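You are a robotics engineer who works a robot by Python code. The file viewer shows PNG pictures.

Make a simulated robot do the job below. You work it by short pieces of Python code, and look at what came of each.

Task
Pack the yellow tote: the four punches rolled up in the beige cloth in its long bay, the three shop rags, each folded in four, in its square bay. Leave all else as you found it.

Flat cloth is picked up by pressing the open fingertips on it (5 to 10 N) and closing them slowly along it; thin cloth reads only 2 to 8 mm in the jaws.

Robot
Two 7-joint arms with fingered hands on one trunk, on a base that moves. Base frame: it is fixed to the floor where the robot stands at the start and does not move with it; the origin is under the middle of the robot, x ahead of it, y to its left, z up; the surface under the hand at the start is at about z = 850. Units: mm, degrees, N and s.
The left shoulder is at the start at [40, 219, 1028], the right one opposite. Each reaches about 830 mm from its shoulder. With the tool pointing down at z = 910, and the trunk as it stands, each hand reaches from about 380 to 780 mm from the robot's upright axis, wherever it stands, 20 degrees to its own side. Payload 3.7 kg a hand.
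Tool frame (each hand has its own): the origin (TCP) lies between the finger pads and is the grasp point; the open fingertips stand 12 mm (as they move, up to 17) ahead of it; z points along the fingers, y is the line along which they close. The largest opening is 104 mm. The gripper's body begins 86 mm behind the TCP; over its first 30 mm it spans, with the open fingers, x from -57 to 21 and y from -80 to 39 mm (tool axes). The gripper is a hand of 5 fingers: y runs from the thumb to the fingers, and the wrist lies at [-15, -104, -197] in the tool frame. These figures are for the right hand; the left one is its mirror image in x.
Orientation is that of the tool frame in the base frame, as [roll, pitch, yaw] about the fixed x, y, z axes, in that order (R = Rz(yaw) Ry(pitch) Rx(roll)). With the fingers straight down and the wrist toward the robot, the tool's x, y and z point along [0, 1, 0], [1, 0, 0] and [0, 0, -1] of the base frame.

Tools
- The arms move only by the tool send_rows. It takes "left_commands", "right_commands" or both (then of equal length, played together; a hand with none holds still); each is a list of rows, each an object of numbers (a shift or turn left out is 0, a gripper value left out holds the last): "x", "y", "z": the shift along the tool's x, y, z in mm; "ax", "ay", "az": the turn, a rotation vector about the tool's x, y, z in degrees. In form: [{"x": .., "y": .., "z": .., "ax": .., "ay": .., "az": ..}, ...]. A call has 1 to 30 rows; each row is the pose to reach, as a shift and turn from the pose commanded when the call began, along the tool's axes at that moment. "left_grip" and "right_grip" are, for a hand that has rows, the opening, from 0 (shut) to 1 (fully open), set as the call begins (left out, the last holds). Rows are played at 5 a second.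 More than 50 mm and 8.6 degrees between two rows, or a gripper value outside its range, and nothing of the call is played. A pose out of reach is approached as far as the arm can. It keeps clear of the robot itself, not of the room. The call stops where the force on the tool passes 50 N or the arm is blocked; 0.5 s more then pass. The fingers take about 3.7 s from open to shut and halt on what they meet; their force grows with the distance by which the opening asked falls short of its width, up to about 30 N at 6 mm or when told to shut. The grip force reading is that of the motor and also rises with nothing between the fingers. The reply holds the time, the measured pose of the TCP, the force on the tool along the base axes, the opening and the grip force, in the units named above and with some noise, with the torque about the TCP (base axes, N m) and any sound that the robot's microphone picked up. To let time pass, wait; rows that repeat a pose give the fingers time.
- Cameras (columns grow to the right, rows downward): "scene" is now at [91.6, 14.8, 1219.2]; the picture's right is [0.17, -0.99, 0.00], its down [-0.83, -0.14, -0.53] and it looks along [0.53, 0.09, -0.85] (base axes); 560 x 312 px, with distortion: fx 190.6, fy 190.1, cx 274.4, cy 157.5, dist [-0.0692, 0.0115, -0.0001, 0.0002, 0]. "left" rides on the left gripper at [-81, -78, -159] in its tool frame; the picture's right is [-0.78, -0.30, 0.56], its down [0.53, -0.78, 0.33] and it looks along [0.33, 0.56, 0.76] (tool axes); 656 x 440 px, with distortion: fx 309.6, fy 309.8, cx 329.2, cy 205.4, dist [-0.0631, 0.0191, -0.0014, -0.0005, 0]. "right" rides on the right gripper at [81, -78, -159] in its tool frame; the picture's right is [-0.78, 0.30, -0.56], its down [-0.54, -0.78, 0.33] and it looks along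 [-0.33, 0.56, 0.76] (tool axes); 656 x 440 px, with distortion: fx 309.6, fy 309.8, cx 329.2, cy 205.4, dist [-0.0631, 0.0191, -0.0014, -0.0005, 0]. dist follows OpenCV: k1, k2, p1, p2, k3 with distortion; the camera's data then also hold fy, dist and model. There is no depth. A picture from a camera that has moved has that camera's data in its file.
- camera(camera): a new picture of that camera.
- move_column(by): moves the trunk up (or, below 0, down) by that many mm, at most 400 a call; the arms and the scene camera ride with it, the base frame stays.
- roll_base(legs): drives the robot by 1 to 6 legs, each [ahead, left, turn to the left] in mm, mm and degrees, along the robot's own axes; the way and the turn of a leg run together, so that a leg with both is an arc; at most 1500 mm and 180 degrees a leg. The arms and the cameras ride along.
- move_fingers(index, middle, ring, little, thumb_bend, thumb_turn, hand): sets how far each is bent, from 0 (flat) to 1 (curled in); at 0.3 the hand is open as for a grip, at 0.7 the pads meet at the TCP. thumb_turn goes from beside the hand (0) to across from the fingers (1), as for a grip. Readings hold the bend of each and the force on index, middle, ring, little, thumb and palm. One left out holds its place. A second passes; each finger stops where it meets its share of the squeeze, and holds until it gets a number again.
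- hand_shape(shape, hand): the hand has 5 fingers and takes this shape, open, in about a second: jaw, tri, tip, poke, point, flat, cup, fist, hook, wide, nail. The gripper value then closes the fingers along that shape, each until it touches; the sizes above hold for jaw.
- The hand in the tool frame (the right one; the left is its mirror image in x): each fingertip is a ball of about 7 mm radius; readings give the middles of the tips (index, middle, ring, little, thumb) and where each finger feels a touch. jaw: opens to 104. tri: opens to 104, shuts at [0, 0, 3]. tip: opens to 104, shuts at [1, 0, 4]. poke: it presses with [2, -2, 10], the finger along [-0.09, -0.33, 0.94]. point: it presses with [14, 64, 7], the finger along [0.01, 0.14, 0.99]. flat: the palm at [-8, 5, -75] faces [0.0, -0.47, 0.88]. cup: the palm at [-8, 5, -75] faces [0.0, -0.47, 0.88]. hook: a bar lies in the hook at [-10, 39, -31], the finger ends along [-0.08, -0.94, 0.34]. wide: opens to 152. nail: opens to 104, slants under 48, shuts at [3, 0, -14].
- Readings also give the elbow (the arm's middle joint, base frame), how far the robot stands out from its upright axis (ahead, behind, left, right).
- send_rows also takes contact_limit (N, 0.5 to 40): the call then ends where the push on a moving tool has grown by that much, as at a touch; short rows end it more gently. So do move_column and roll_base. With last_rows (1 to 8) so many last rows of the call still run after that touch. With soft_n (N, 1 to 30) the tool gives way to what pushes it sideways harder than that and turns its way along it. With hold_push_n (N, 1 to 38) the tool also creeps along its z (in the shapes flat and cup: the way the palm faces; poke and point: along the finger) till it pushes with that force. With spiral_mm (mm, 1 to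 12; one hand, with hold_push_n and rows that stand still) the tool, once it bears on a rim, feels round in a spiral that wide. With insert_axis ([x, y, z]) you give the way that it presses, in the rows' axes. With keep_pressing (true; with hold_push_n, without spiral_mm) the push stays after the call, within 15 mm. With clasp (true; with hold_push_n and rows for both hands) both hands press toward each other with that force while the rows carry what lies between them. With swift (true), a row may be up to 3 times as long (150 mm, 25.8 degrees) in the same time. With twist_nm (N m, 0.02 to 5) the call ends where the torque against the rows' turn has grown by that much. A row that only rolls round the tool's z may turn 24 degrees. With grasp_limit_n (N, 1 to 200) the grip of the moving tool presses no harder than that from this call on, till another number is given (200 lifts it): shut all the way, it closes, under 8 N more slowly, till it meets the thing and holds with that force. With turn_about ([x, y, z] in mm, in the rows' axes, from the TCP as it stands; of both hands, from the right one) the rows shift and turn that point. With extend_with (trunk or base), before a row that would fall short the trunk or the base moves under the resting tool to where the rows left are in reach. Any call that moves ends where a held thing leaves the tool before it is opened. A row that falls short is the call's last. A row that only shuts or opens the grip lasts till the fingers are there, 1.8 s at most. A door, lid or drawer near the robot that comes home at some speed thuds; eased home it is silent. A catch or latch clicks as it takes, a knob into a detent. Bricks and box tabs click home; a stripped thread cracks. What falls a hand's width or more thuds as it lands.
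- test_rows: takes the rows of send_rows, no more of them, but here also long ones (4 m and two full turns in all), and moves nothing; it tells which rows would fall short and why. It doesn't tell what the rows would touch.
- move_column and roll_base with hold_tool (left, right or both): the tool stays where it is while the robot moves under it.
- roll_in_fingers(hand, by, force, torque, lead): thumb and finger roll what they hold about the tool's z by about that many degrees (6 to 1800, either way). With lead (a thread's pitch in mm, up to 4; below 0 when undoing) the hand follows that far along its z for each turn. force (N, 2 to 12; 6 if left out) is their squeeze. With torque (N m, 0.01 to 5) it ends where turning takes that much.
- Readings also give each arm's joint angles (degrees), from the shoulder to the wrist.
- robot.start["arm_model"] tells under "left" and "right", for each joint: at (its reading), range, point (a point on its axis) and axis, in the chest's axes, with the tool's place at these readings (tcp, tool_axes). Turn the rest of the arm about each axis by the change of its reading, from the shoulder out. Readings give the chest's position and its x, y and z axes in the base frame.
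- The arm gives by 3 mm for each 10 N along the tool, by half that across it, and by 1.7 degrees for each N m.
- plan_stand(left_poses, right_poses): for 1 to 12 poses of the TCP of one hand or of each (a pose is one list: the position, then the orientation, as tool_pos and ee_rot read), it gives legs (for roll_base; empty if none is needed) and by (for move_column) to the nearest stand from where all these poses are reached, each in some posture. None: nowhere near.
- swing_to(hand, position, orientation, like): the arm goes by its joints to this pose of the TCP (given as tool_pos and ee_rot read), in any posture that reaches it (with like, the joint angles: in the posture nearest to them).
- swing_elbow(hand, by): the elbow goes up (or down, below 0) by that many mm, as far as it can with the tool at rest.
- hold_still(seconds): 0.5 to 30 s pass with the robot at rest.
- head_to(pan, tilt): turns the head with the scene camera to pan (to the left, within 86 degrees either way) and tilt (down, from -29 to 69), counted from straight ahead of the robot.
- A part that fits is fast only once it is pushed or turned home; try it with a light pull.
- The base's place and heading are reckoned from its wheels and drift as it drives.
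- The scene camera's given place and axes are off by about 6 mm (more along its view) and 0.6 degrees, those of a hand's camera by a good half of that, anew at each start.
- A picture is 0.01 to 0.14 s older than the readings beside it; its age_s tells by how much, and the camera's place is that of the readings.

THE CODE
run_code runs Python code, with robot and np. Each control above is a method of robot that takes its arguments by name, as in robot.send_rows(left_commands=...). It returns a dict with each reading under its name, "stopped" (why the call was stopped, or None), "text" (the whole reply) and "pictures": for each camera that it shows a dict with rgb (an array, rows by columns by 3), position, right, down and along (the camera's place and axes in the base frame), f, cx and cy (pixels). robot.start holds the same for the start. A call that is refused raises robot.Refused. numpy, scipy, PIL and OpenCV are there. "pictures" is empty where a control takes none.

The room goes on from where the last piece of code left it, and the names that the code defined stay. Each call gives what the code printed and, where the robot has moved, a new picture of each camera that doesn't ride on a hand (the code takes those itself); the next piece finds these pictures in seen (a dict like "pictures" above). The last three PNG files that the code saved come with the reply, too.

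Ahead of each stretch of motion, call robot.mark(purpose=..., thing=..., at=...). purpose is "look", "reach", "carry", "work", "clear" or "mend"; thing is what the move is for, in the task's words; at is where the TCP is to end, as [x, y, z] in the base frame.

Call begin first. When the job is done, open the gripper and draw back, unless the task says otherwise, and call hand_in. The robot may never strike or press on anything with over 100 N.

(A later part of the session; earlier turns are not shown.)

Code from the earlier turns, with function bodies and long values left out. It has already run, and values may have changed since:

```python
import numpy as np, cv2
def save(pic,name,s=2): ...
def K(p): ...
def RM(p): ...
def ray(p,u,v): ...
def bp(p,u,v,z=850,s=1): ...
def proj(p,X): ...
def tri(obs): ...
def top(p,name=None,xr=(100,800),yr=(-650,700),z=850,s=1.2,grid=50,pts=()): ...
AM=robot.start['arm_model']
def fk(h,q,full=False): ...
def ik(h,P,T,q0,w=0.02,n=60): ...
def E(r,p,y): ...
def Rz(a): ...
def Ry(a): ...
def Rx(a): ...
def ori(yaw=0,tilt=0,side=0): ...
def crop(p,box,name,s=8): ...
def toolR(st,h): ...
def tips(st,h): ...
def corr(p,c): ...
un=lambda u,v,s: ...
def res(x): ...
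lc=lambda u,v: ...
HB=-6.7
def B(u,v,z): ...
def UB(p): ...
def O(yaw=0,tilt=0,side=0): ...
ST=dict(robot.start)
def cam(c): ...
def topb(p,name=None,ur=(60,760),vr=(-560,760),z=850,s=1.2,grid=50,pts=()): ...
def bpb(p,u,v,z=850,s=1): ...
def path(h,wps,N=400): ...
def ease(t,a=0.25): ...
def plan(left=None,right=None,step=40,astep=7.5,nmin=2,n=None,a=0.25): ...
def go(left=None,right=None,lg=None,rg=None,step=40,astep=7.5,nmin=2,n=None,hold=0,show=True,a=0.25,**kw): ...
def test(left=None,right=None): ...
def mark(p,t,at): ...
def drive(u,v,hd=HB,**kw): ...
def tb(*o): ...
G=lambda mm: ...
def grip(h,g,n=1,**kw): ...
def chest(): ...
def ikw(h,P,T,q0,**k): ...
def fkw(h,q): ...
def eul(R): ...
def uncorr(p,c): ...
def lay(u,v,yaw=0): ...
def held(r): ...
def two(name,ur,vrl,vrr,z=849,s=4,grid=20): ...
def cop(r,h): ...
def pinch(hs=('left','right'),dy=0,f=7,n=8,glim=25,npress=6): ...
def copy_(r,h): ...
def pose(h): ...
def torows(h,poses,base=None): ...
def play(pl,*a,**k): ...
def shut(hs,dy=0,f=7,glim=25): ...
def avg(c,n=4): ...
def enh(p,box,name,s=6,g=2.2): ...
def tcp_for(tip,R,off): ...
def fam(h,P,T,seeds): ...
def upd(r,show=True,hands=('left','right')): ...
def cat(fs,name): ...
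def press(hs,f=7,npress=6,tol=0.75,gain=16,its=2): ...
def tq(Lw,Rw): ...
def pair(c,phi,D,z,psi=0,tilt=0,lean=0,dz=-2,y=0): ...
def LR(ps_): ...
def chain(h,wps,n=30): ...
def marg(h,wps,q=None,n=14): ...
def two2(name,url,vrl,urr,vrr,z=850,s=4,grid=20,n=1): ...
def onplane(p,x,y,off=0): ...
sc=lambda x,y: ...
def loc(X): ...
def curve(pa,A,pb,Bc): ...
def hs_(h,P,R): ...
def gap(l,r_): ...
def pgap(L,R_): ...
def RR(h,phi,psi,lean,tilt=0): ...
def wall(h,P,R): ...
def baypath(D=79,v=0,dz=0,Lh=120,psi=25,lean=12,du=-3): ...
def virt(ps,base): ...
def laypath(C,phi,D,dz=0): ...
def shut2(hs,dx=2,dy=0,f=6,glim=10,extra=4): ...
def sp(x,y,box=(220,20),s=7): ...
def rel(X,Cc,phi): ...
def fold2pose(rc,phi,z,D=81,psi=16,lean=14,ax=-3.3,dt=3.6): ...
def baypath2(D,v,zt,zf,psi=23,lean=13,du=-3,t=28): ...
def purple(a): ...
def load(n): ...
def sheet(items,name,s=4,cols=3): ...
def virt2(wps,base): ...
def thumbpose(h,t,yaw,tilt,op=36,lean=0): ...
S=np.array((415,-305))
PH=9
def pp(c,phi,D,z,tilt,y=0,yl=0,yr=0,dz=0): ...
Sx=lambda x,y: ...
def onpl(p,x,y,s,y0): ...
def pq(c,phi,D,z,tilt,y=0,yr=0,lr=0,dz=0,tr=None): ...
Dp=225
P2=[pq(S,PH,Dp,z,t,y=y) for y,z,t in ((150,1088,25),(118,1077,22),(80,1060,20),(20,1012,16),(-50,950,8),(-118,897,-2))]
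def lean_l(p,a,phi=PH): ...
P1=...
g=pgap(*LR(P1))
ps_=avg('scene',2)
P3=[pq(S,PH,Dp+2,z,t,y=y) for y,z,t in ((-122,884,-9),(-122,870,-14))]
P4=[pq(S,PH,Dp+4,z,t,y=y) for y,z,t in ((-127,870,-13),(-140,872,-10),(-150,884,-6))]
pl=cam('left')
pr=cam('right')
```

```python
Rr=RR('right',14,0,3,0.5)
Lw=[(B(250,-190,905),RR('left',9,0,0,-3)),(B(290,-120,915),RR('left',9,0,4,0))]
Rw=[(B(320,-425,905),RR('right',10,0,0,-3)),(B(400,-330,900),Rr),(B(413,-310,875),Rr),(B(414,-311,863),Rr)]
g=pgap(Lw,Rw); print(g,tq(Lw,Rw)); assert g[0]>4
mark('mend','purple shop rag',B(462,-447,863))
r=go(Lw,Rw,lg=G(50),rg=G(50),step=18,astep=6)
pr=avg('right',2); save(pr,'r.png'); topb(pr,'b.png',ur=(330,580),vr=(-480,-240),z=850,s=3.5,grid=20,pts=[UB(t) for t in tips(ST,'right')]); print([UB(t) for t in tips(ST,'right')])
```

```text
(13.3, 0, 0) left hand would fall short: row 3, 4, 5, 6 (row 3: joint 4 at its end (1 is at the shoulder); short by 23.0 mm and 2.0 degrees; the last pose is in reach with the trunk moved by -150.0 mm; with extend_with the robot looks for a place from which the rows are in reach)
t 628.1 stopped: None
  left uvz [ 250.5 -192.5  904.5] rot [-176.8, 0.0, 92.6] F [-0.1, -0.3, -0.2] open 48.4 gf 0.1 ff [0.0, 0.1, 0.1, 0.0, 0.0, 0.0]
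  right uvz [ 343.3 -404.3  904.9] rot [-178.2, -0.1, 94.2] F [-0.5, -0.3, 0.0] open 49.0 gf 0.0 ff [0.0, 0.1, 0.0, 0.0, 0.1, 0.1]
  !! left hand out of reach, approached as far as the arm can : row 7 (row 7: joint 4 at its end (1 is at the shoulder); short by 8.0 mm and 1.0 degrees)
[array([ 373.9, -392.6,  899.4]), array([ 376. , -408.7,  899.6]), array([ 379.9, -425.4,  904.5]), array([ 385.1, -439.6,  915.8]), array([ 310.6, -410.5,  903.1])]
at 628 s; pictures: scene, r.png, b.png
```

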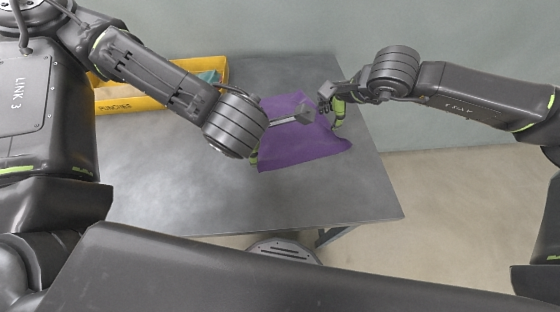

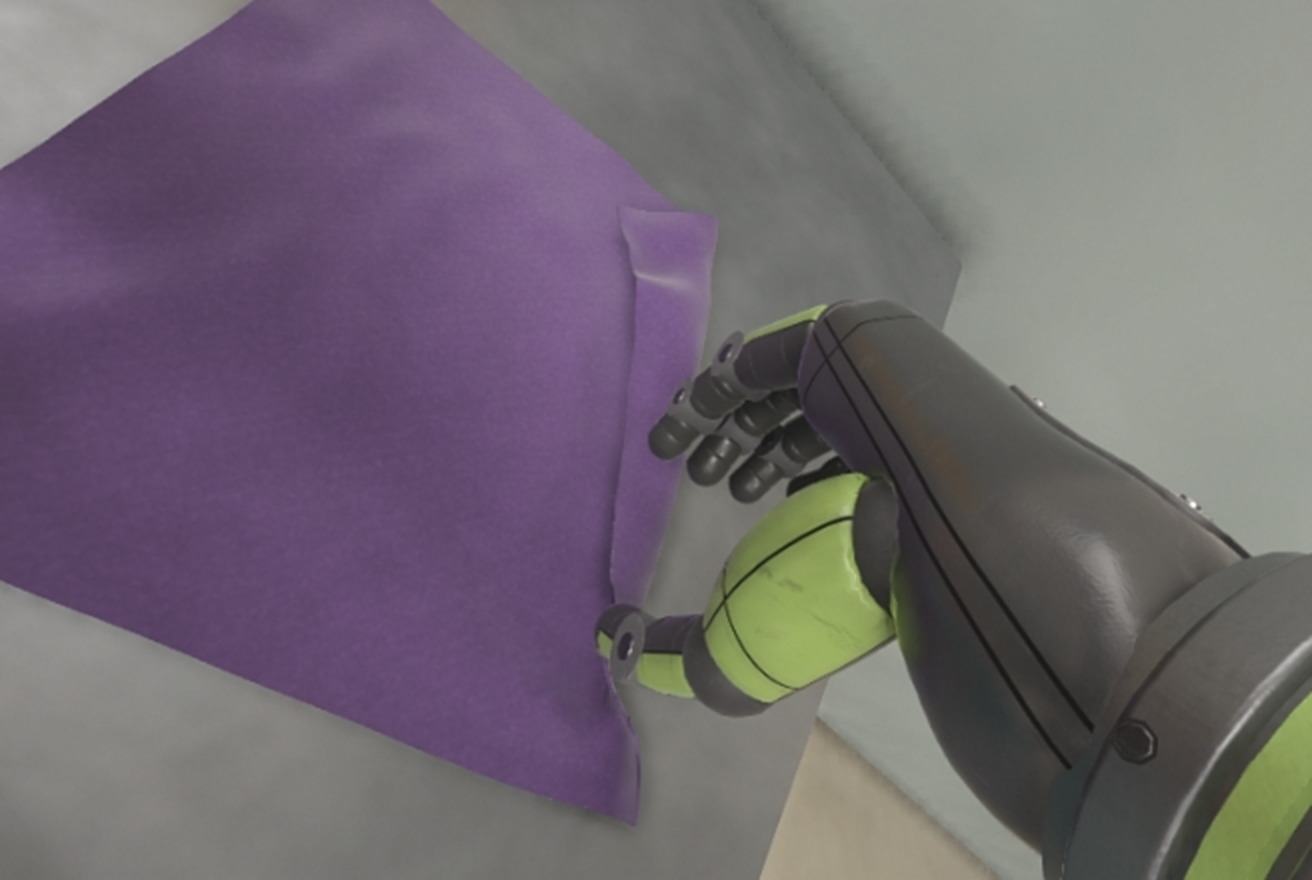

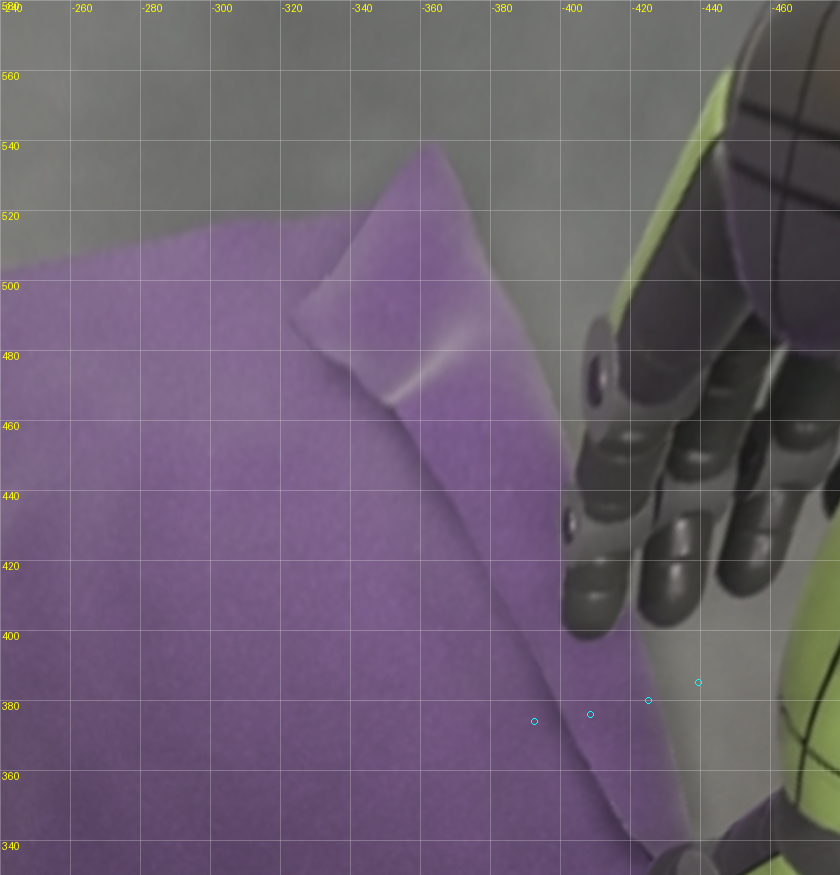

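```python
def sgo(Lw,Rw,ming=4,**kw):
    if Lw is not None and Rw is not None: g=pgap(Lw,Rw)
    else:
        h='left' if Lw is not None else 'right'; f_=path(h,Lw if h=='left' else Rw)
        g=min((gap(f_(t),pose('right')) if h=='left' else gap(pose('left'),f_(t))) for t in np.linspace(0,1,40))
    t=tq(Lw,Rw); print('gap',g,t[:220])
    assert g[0]>=ming and 'every row is in reach' in t, 'not sent'
    return go(Lw,Rw,**kw)
Lw=[(B(335,-95,915),RR('left',5,0,4,-2))]
Rw=[(B(398,-335,897),Rr),(B(412,-311,875),Rr),(B(414,-311,863),Rr)]
r=sgo(Lw,Rw,step=16,astep=6)
pr=avg('right',2); save(pr,'r.png'); topb(pr,'b.png',ur=(330,580),vr=(-480,-240),z=850,s=3.5,grid=20,pts=[UB(t) for t in tips(ST,'right')]); print([UB(t) for t in tips(ST,'right')])
```

```text
gap (30.8, 0, 0) left hand would fall short: row 1, 2 (row 1: joint 4 at its end (1 is at the shoulder); short by 24.0 mm and 1.0 degrees; another posture of the arm reaches the last pose; with extend_with the robot looks for a place fro
Traceback (most recent call last):
  File "code222", line 12, in <module>
    r=sgo(Lw,Rw,step=16,astep=6)
  File "code222", line 8, in sgo
    assert g[0]>=ming and 'every row is in reach' in t, 'not sent'
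           ^^^^^^^^^^^^^^^^^^^^^^^^^^^^^^^^^^^^^^^^^^^
AssertionError: not sent
at 628 s; pictures: scene
```

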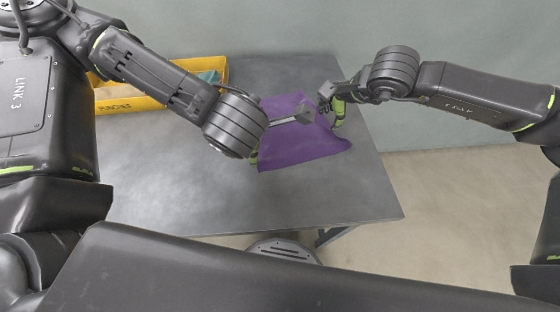

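```python
print(ST['left_joint angles'],AM['left']['range'])
Lw=[(B(300,-170,905),RR('left',6,0,2,-6)),(B(375,-95,910),RR('left',2,0,3,-4))]
r=sgo(Lw,Rw,step=16,astep=6)
pr=avg('right',2); save(pr,'r.png'); topb(pr,'b.png',ur=(330,580),vr=(-480,-240),z=850,s=3.5,grid=20,pts=[UB(t) for t in tips(ST,'right')]); print([UB(t) for t in tips(ST,'right')])
```

```text
[107.2, 30.6, -102.7, 143.9, 72.4, -100.8, 136.4] [[-66.0, 170.0], [-23.0, 147.0], [-147.0, 147.0], [2.0, 144.0], [-164.0, 164.0], [-115.0, 115.0], [-172.0, 172.0]]
gap (18.1, 0, 0) every row is in reach
t 632.0 stopped: None
  left uvz [375.1 -96.3 910.7] rot [-175.8, 3.1, 85.4] F [0.0, -0.2, -0.3] open 48.4 gf 0.1 ff [0.1, 0.1, 0.0, 0.1, 0.0, 0.1]
  right uvz [ 413.3 -310.4  863.2] rot [179.2, -3.1, 97.5] F [-0.3, -0.3, 0.2] open 49.0 gf 0.0 ff [0.0, 0.0, 0.0, 0.1, 0.0, 0.0]
[array([ 443.4, -296.7,  859.5]), array([ 446.4, -312.6,  858.8]), array([ 451. , -329.4,  862.9]), array([ 456.7, -343.9,  873.4]), array([ 381.1, -318.3,  859.9])]
at 632 s; pictures: scene, r.png, b.png
```

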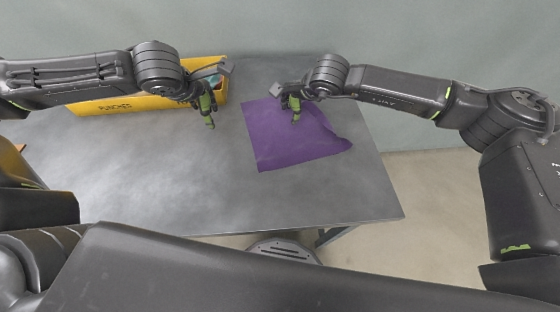

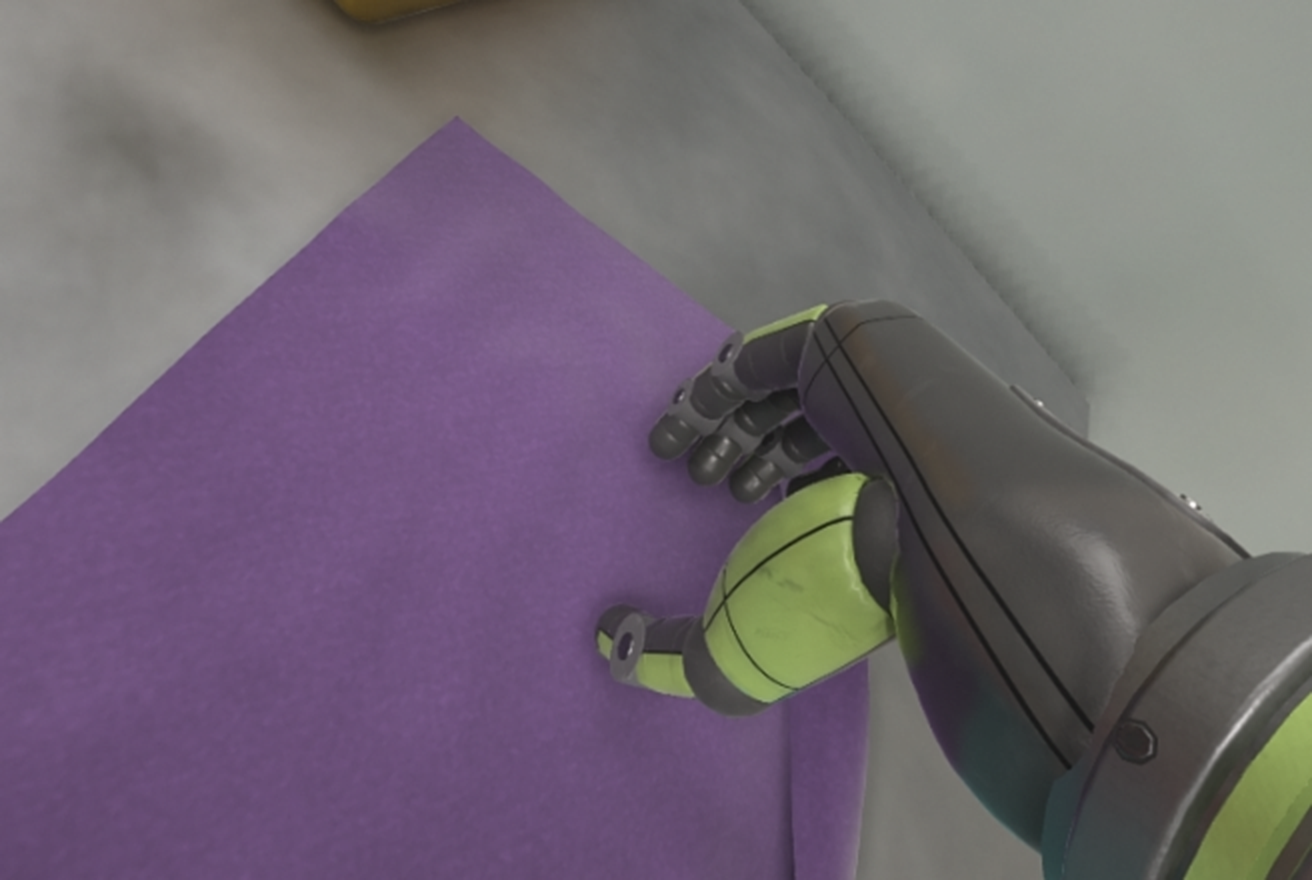

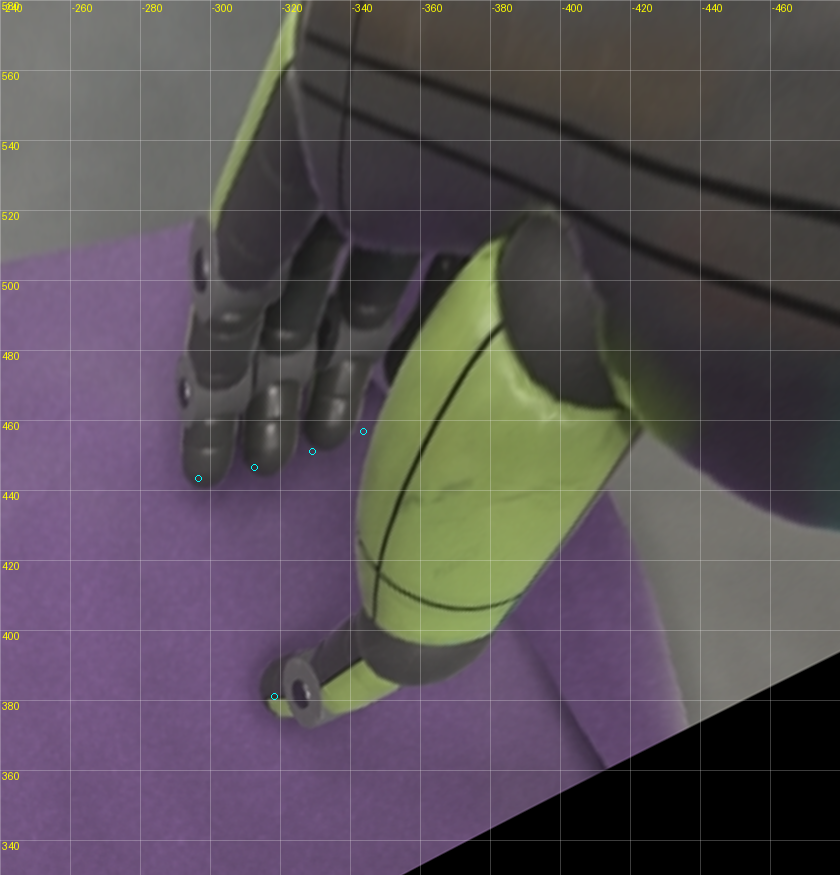

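```python
Rr2=RR('right',18,0,3,0.5)
r=sgo(None,[(B(432,-375,862.2),Rr2),(B(452,-452,862.2),Rr2)],step=11,a=0.12)
pr=avg('right',2); save(pr,'r.png'); pl=avg('left',2); ps_=avg('scene',3)
topb(pr,'_r.png',ur=(200,600),vr=(-520,-140),z=850,s=1.8,grid=20); topb(ps_,'_l.png',ur=(200,600),vr=(-520,-140),z=851,s=1.8,grid=20); cat(['_l.png','_r.png'],'b.png'); save(pl,'l.png')
```

```text
gap (54.9, 0, 0) every row is in reach
t 635.5 stopped: None
  right uvz [ 451.7 -453.1  862.4] rot [179.7, -3.2, 101.1] F [-0.4, -0.4, 0.0] open 49.0 gf 0.0 ff [0.1, 0.0, 0.0, 0.0, 0.0, 0.0]
at 636 s; pictures: scene, r.png, b.png, l.png
```

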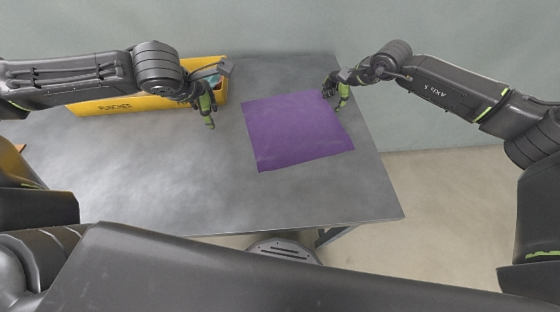

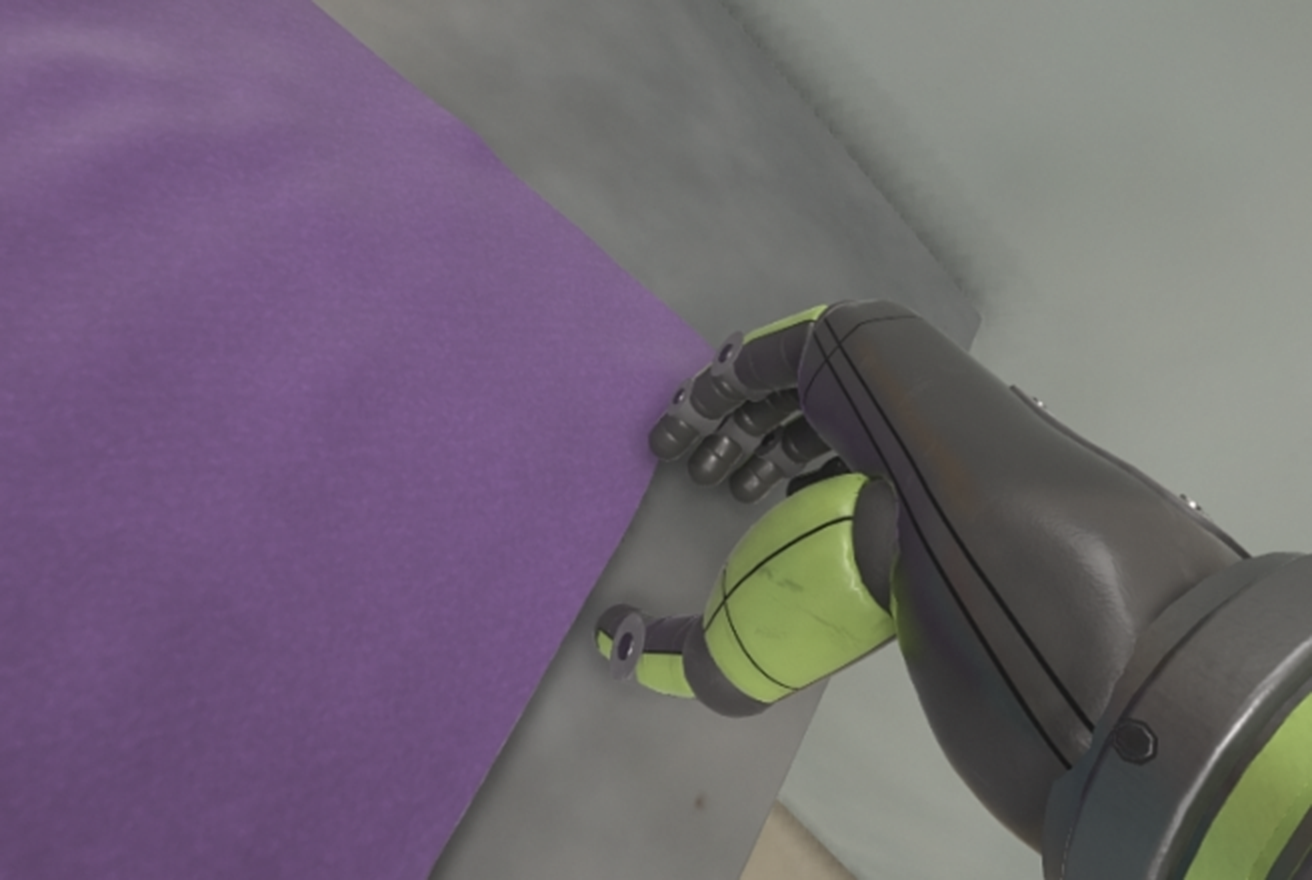

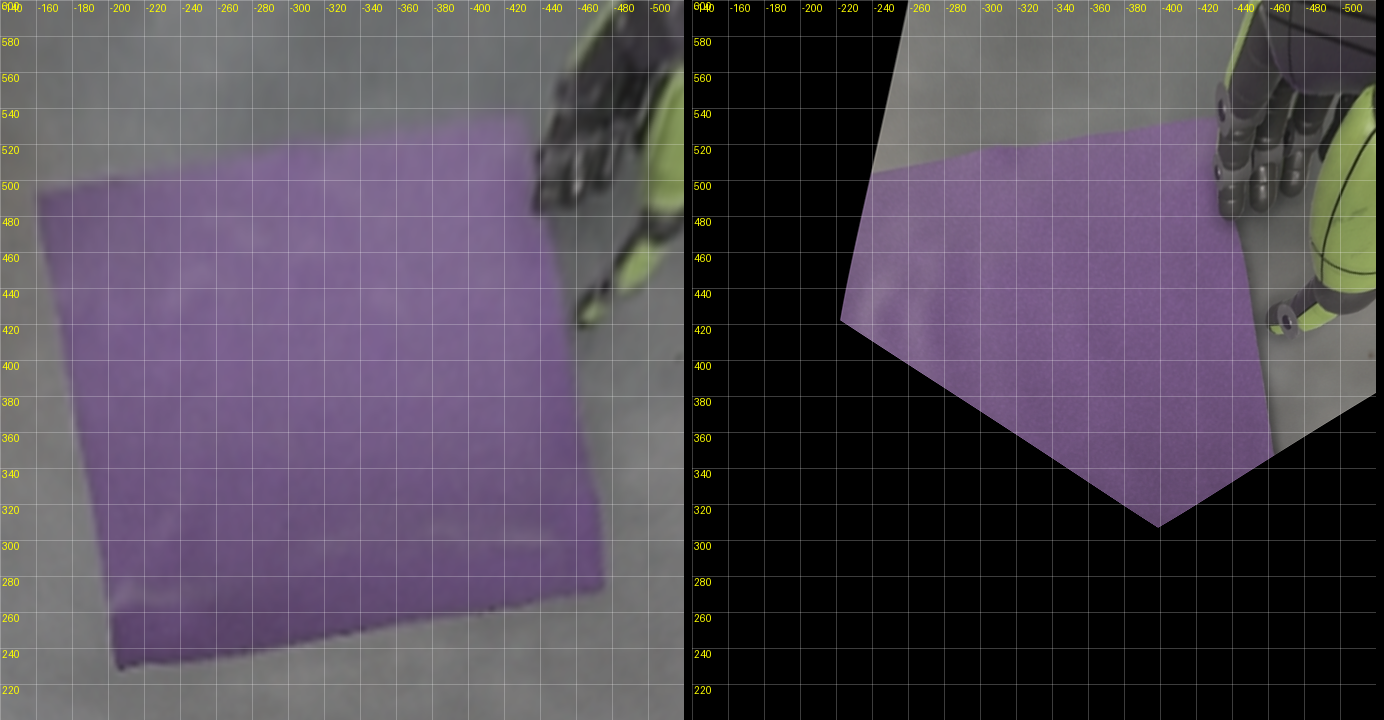

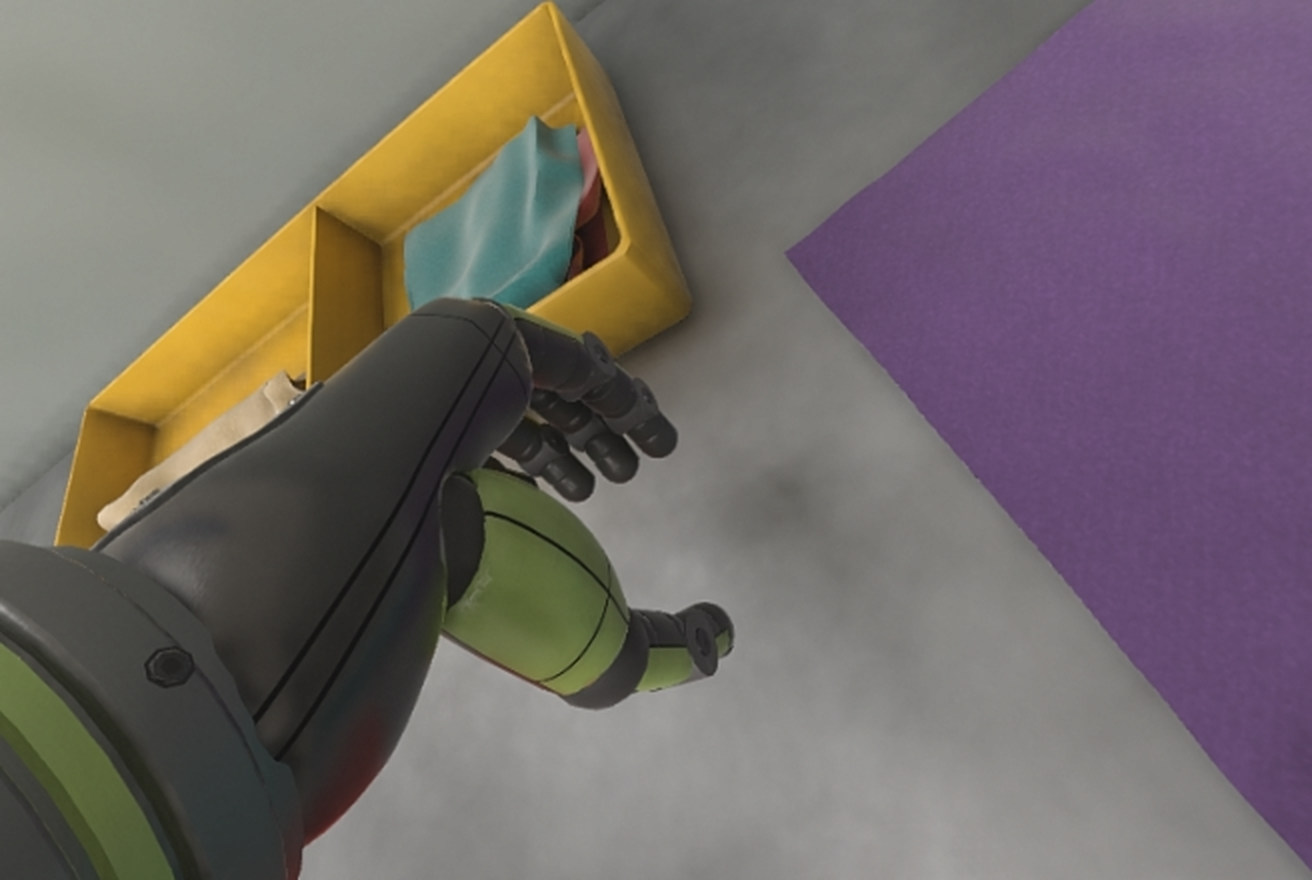

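```python
Rl=RR('left',9.4,1.5,0)@Rx(1.0); Rr=RR('right',9.4,1.5,0)@Rx(-0.2)
Lw=[(B(357,-195,890),Rl),(B(354.5,-212,872),Rl)]; Rw=[(B(440,-450,880),RR('right',15,0,2,0)),(B(399,-428,874),Rr)]
mark('reach','purple shop rag',B(399,-428,860))
r=sgo(Lw,Rw,ming=3,step=16,astep=6)
pl=avg('left',2); pr=avg('right',2); ps_=avg('scene',5)
pts=[UB(t) for h in ('left','right') for t in tips(ST,h)[[0,1,2,4]]]; print(np.array(pts))
topb(pl,'_l.png',ur=(210,560),vr=(-500,-140),z=848,s=2,grid=20,pts=pts); topb(pr,'_r.png',ur=(210,560),vr=(-500,-140),z=850,s=2,grid=20,pts=pts); cat(['_l.png','_r.png'],'t.png')
topb(ps_,'s.png',ur=(210,560),vr=(-500,-140),z=868,s=3,grid=20,pts=pts)
```

```text
gap (9.1, 0, 0) every row is in reach
t 638.9 stopped: None
  left uvz [ 354.5 -211.2  871.5] rot [-179.2, 0.3, 91.3] F [-0.2, -0.2, -0.3] open 48.4 gf 0.0 ff [0.0, 0.0, 0.1, 0.0, 0.0, 0.0]
  right uvz [ 398.9 -428.3  874.1] rot [179.6, 0.2, 94.7] F [-0.6, -0.5, 0.1] open 49.0 gf 0.1 ff [0.0, 0.1, 0.0, 0.0, 0.0, 0.0]
[[ 387.3 -212.9  866.3]
 [ 384.7 -196.1  867. ]
 [ 383.6 -179.8  871. ]
 [ 321.6 -216.   868.9]
 [ 429.6 -416.3  869.8]
 [ 431.8 -432.4  870.1]
 [ 435.6 -449.   875.1]
 [ 366.3 -434.8  871.1]]
at 639 s; pictures: scene, t.png, s.png
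```

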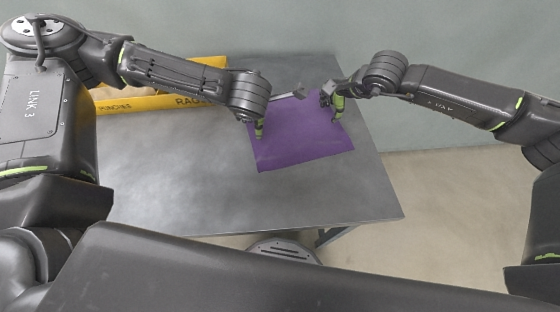

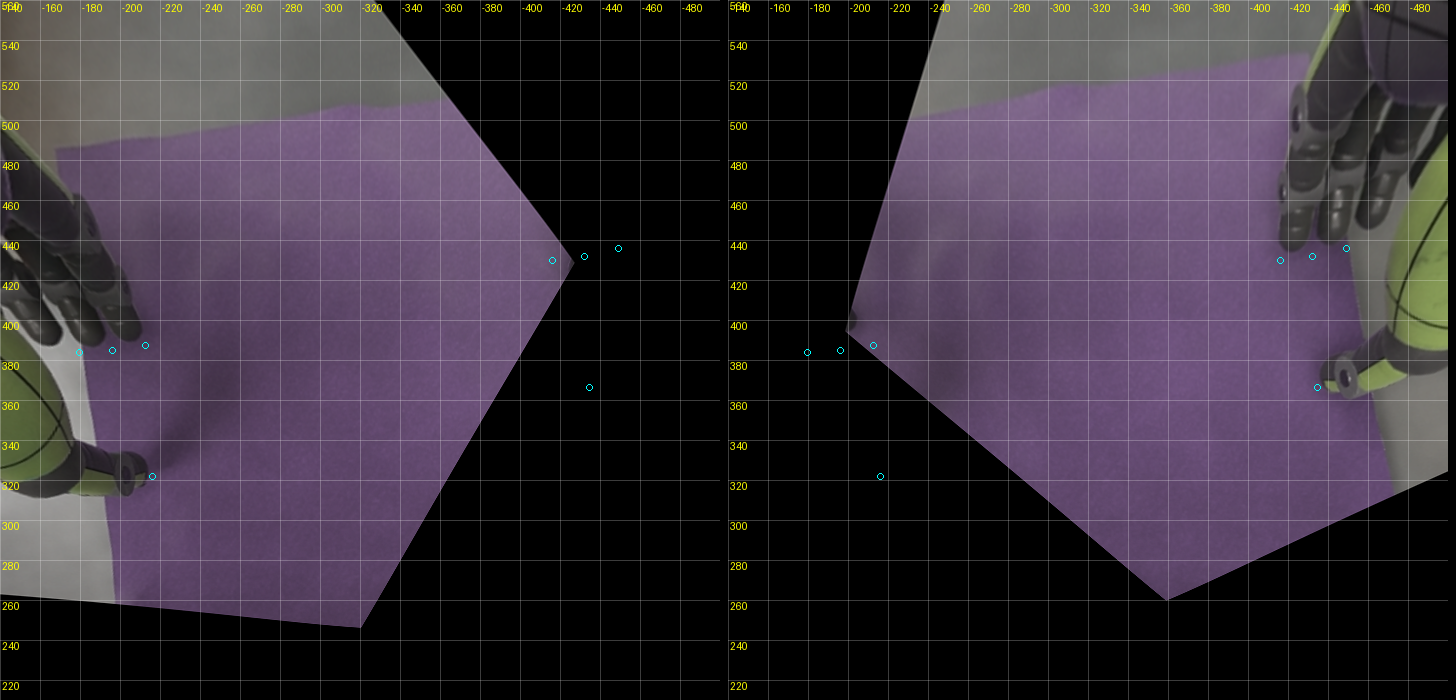

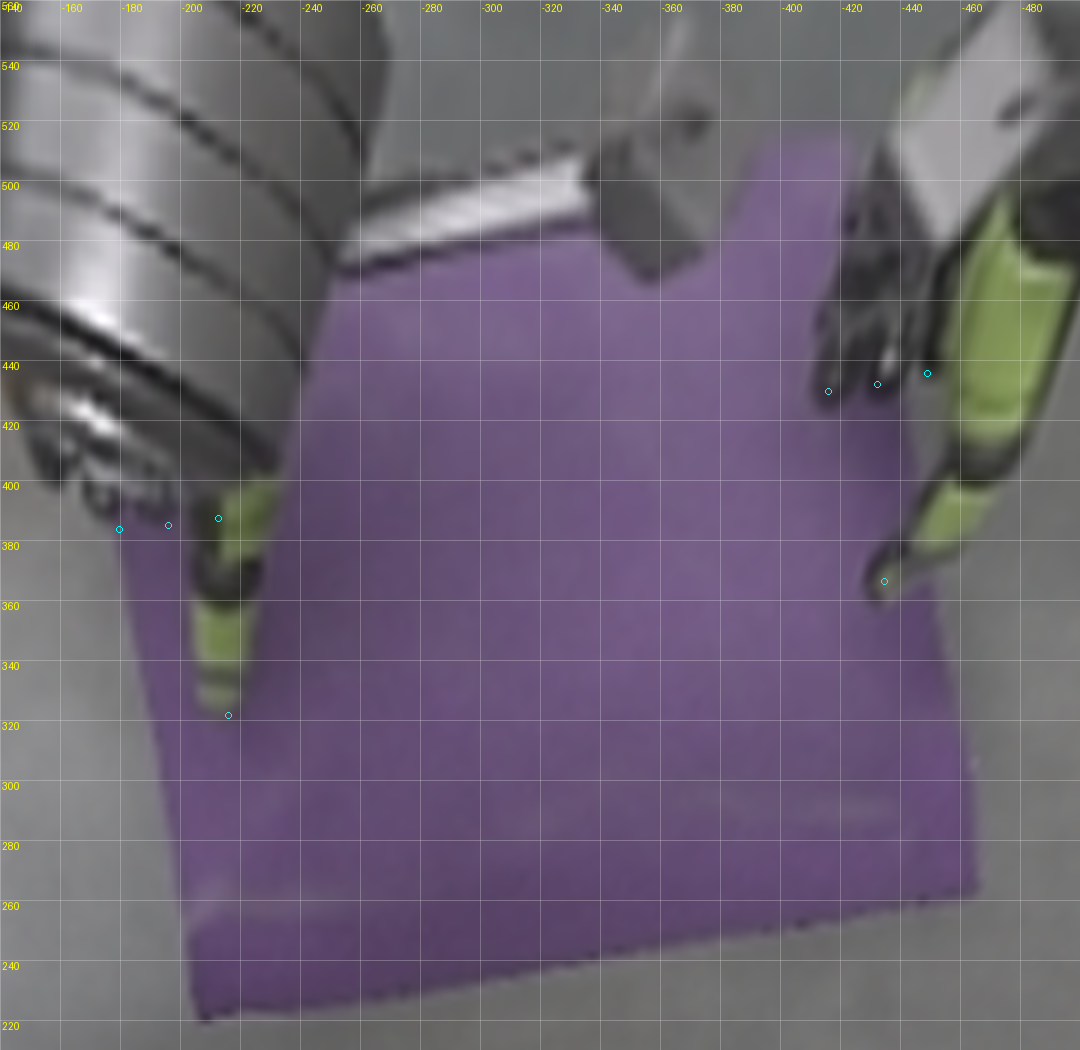

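```python
Lw=[(B(356.5,-211,861),Rl)]; Rw=[(B(398,-428,862),Rr)]
r=go(Lw,Rw,step=6)
r=press(('left','right'),f=7,npress=5,its=2)
print([UB(t) for h in ('left','right') for t in tips(ST,h)[[0,1,4]]],ST['left_ee_rot'],ST['right_ee_rot'])
```

```text
t 640.0 stopped: None
  left uvz [ 356.7 -211.   860.6] rot [-179.1, -0.3, 90.9] F [-0.2, -0.4, -0.3] open 48.4 gf 0.2 ff [0.1, 0.1, 0.1, 0.0, 0.0, 0.1]
  right uvz [ 399.  -427.7  861.6] rot [179.6, 0.2, 94.2] F [-0.6, -0.6, 0.0] open 49.0 gf 0.0 ff [0.1, 0.0, 0.0, 0.0, 0.0, 0.0]
  press {'left': (6.7, 17, [357.0, -211.1, 858.5]), 'right': (7.1, -41, [399.3, -426.8, 859.5])}
  press {'left': (7.0, 18, [357.4, -211.1, 858.6]), 'right': (6.8, -36, [399.5, -427.1, 859.2])}
  press {'left': (8.3, 5, [357.0, -211.1, 858.5]), 'right': (7.0, -15, [399.3, -426.9, 859.1])}
[array([ 389.9, -212.8,  853.5]), array([ 388.3, -195.1,  854. ]), array([ 324.1, -215.8,  855.6]), array([ 430. , -415.1,  854.4]), array([ 432.1, -431.2,  854.6]), array([ 366.7, -433.2,  856.5])] [-179.6, -0.2, 91.1] [-179.7, -0.1, 94.3]
at 643 s; pictures: scene
```

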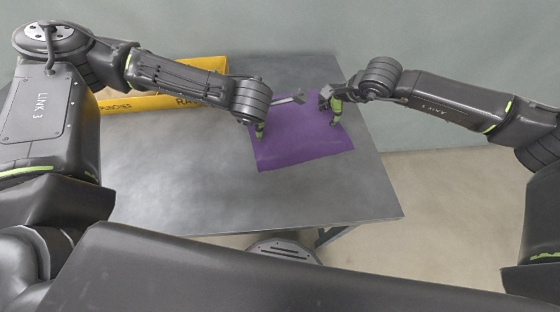

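```python
r=shut2(('left','right'),dx=2,f=6,glim=10)
pl=cam('left'); pr=cam('right'); save(pl,'l0.png',1); save(pr,'r0.png',1); cat(['l0.png','r0.png'],'a.png')
gaps={h:ST[h+'_fingertips'][0][1]-ST[h+'_fingertips'][4][1] for h in ('left','right')}; print(gaps)
if min(gaps.values())>10:
    W={}
    for h in ('left','right'):
        p,R=pose(h); W[h]=[(p+[0,0,55],R)]
    mark('work','purple shop rag',W['right'][-1][0])
    r=go(W['left'],W['right'],n=6)
    for h in ('left','right'): print([ST[h+'_fingertips'][i] for i in (0,1,4)])
    pl=cam('left'); pr=cam('right'); save(pl,'l.png'); save(pr,'r.png')
```

```text
t 648.9 stopped: None
  left uvz [ 357.1 -212.5  858.4] rot [-179.6, -0.2, 91.1] F [-0.5, 0.9, 6.6] open 0.0 gf 10.1 ff [0.0, 0.0, 0.0, 0.0, 0.0, 0.0]
  right uvz [ 398.9 -425.6  858.6] rot [-179.4, -0.1, 94.2] F [-1.2, -0.8, 6.3] open 0.0 gf 10.0 ff [0.0, 0.1, 0.1, 0.1, 0.1, 0.0]
   left [[-5.9, 3.1, 5.1], [9.7, 3.6, 3.6], [-0.2, -10.0, 2.7]]
   right [[5.6, -2.3, 3.1], [-9.9, -4.0, 3.7], [0.5, -16.0, 2.9]]
{'left': 13.1, 'right': 13.7}
t 650.4 stopped: None
  left uvz [ 356.3 -212.3  915.1] rot [-179.6, -0.4, 91.0] F [-0.2, -0.3, -0.5] open 0.0 gf 9.9 ff [0.0, 0.0, 0.0, 0.1, 0.0, 0.0]
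  right uvz [ 398.1 -425.6  913.9] rot [-179.3, -0.2, 94.2] F [-0.5, -0.3, -0.2] open 0.0 gf 9.4 ff [0.0, 0.0, 0.0, 0.0, 0.0, 0.0]
[[-5.9, 3.1, 5.1], [9.7, 3.6, 3.6], [1.2, -10.0, 2.6]]
[[6.8, -0.7, 3.2], [-10.8, -2.2, 2.9], [0.5, -16.0, 2.9]]
at 651 s; pictures: scene, a.png, l.png, r.png
```

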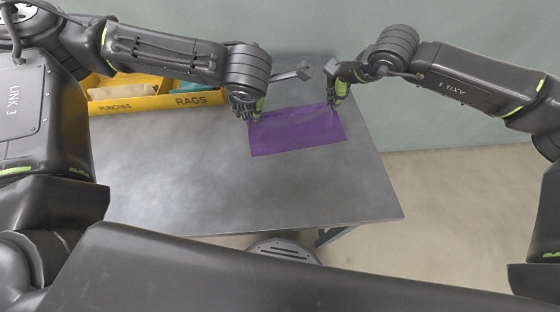

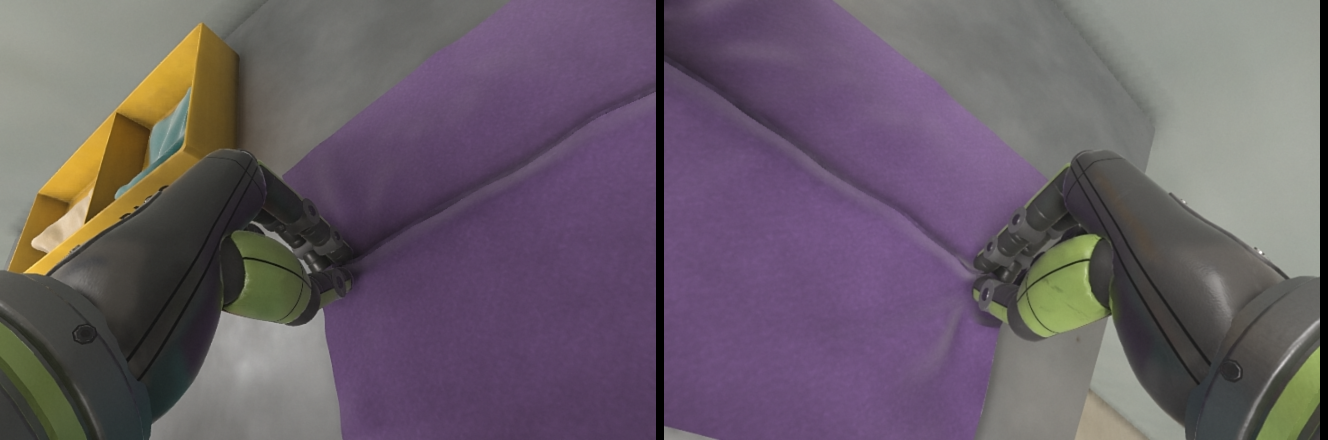

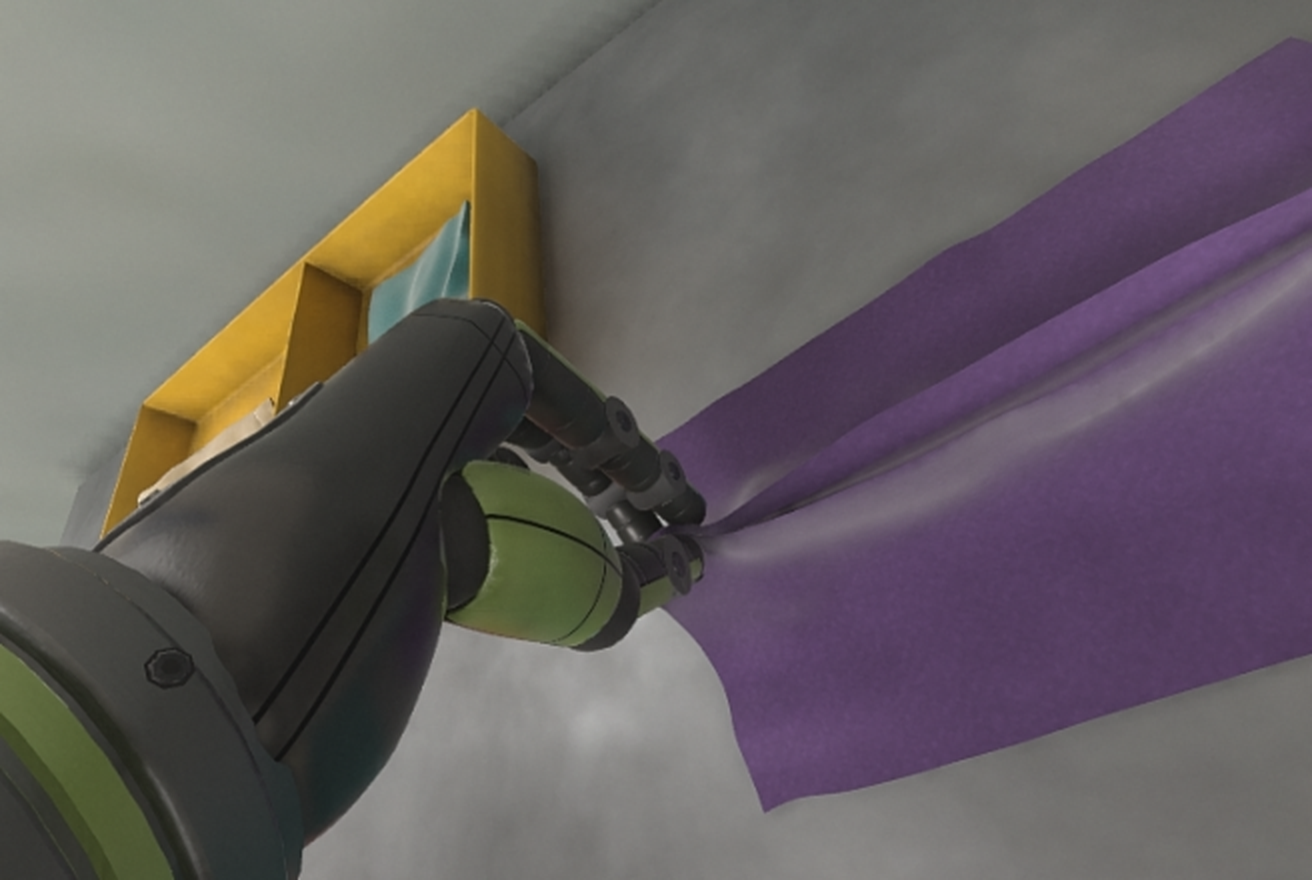

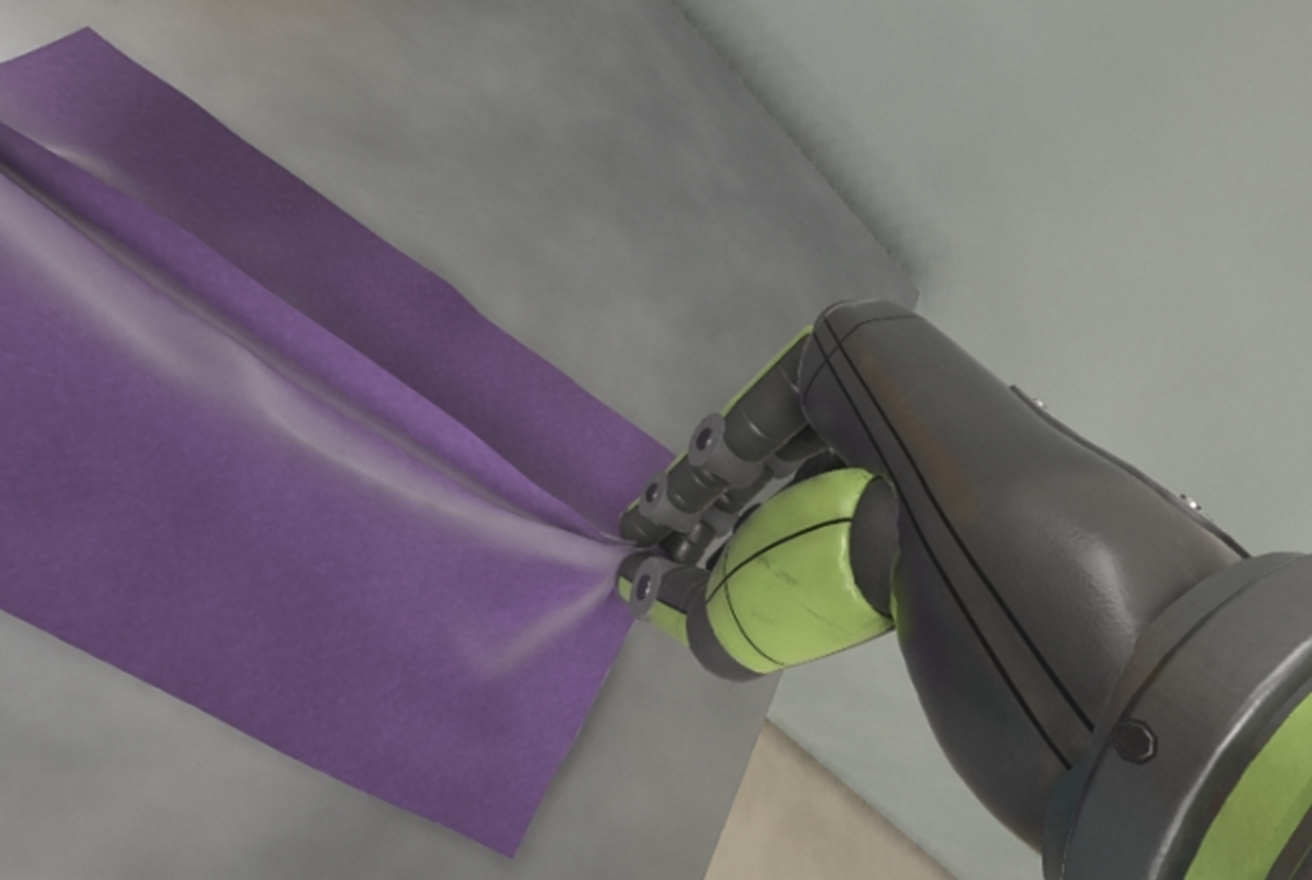

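```python
import inspect
print(pose('left'),pose('right'),S,PH)
```

```text
(array([ 329.1, -252.4,  915.1]), array([[-0.01745198,  0.99982248, -0.00710203],
       [ 0.99982333,  0.01750071,  0.00685819],
       [ 0.00698126, -0.00698109, -0.99995126]])) (array([ 345.7, -469.1,  913.9]), array([[-0.07323775,  0.99723692, -0.01243982],
       [ 0.9973084 ,  0.07327526,  0.00258627],
       [ 0.00349065, -0.01221693, -0.99991928]])) [ 415 -305] 9
at 651 s; pictures: none, as the robot has not moved
```

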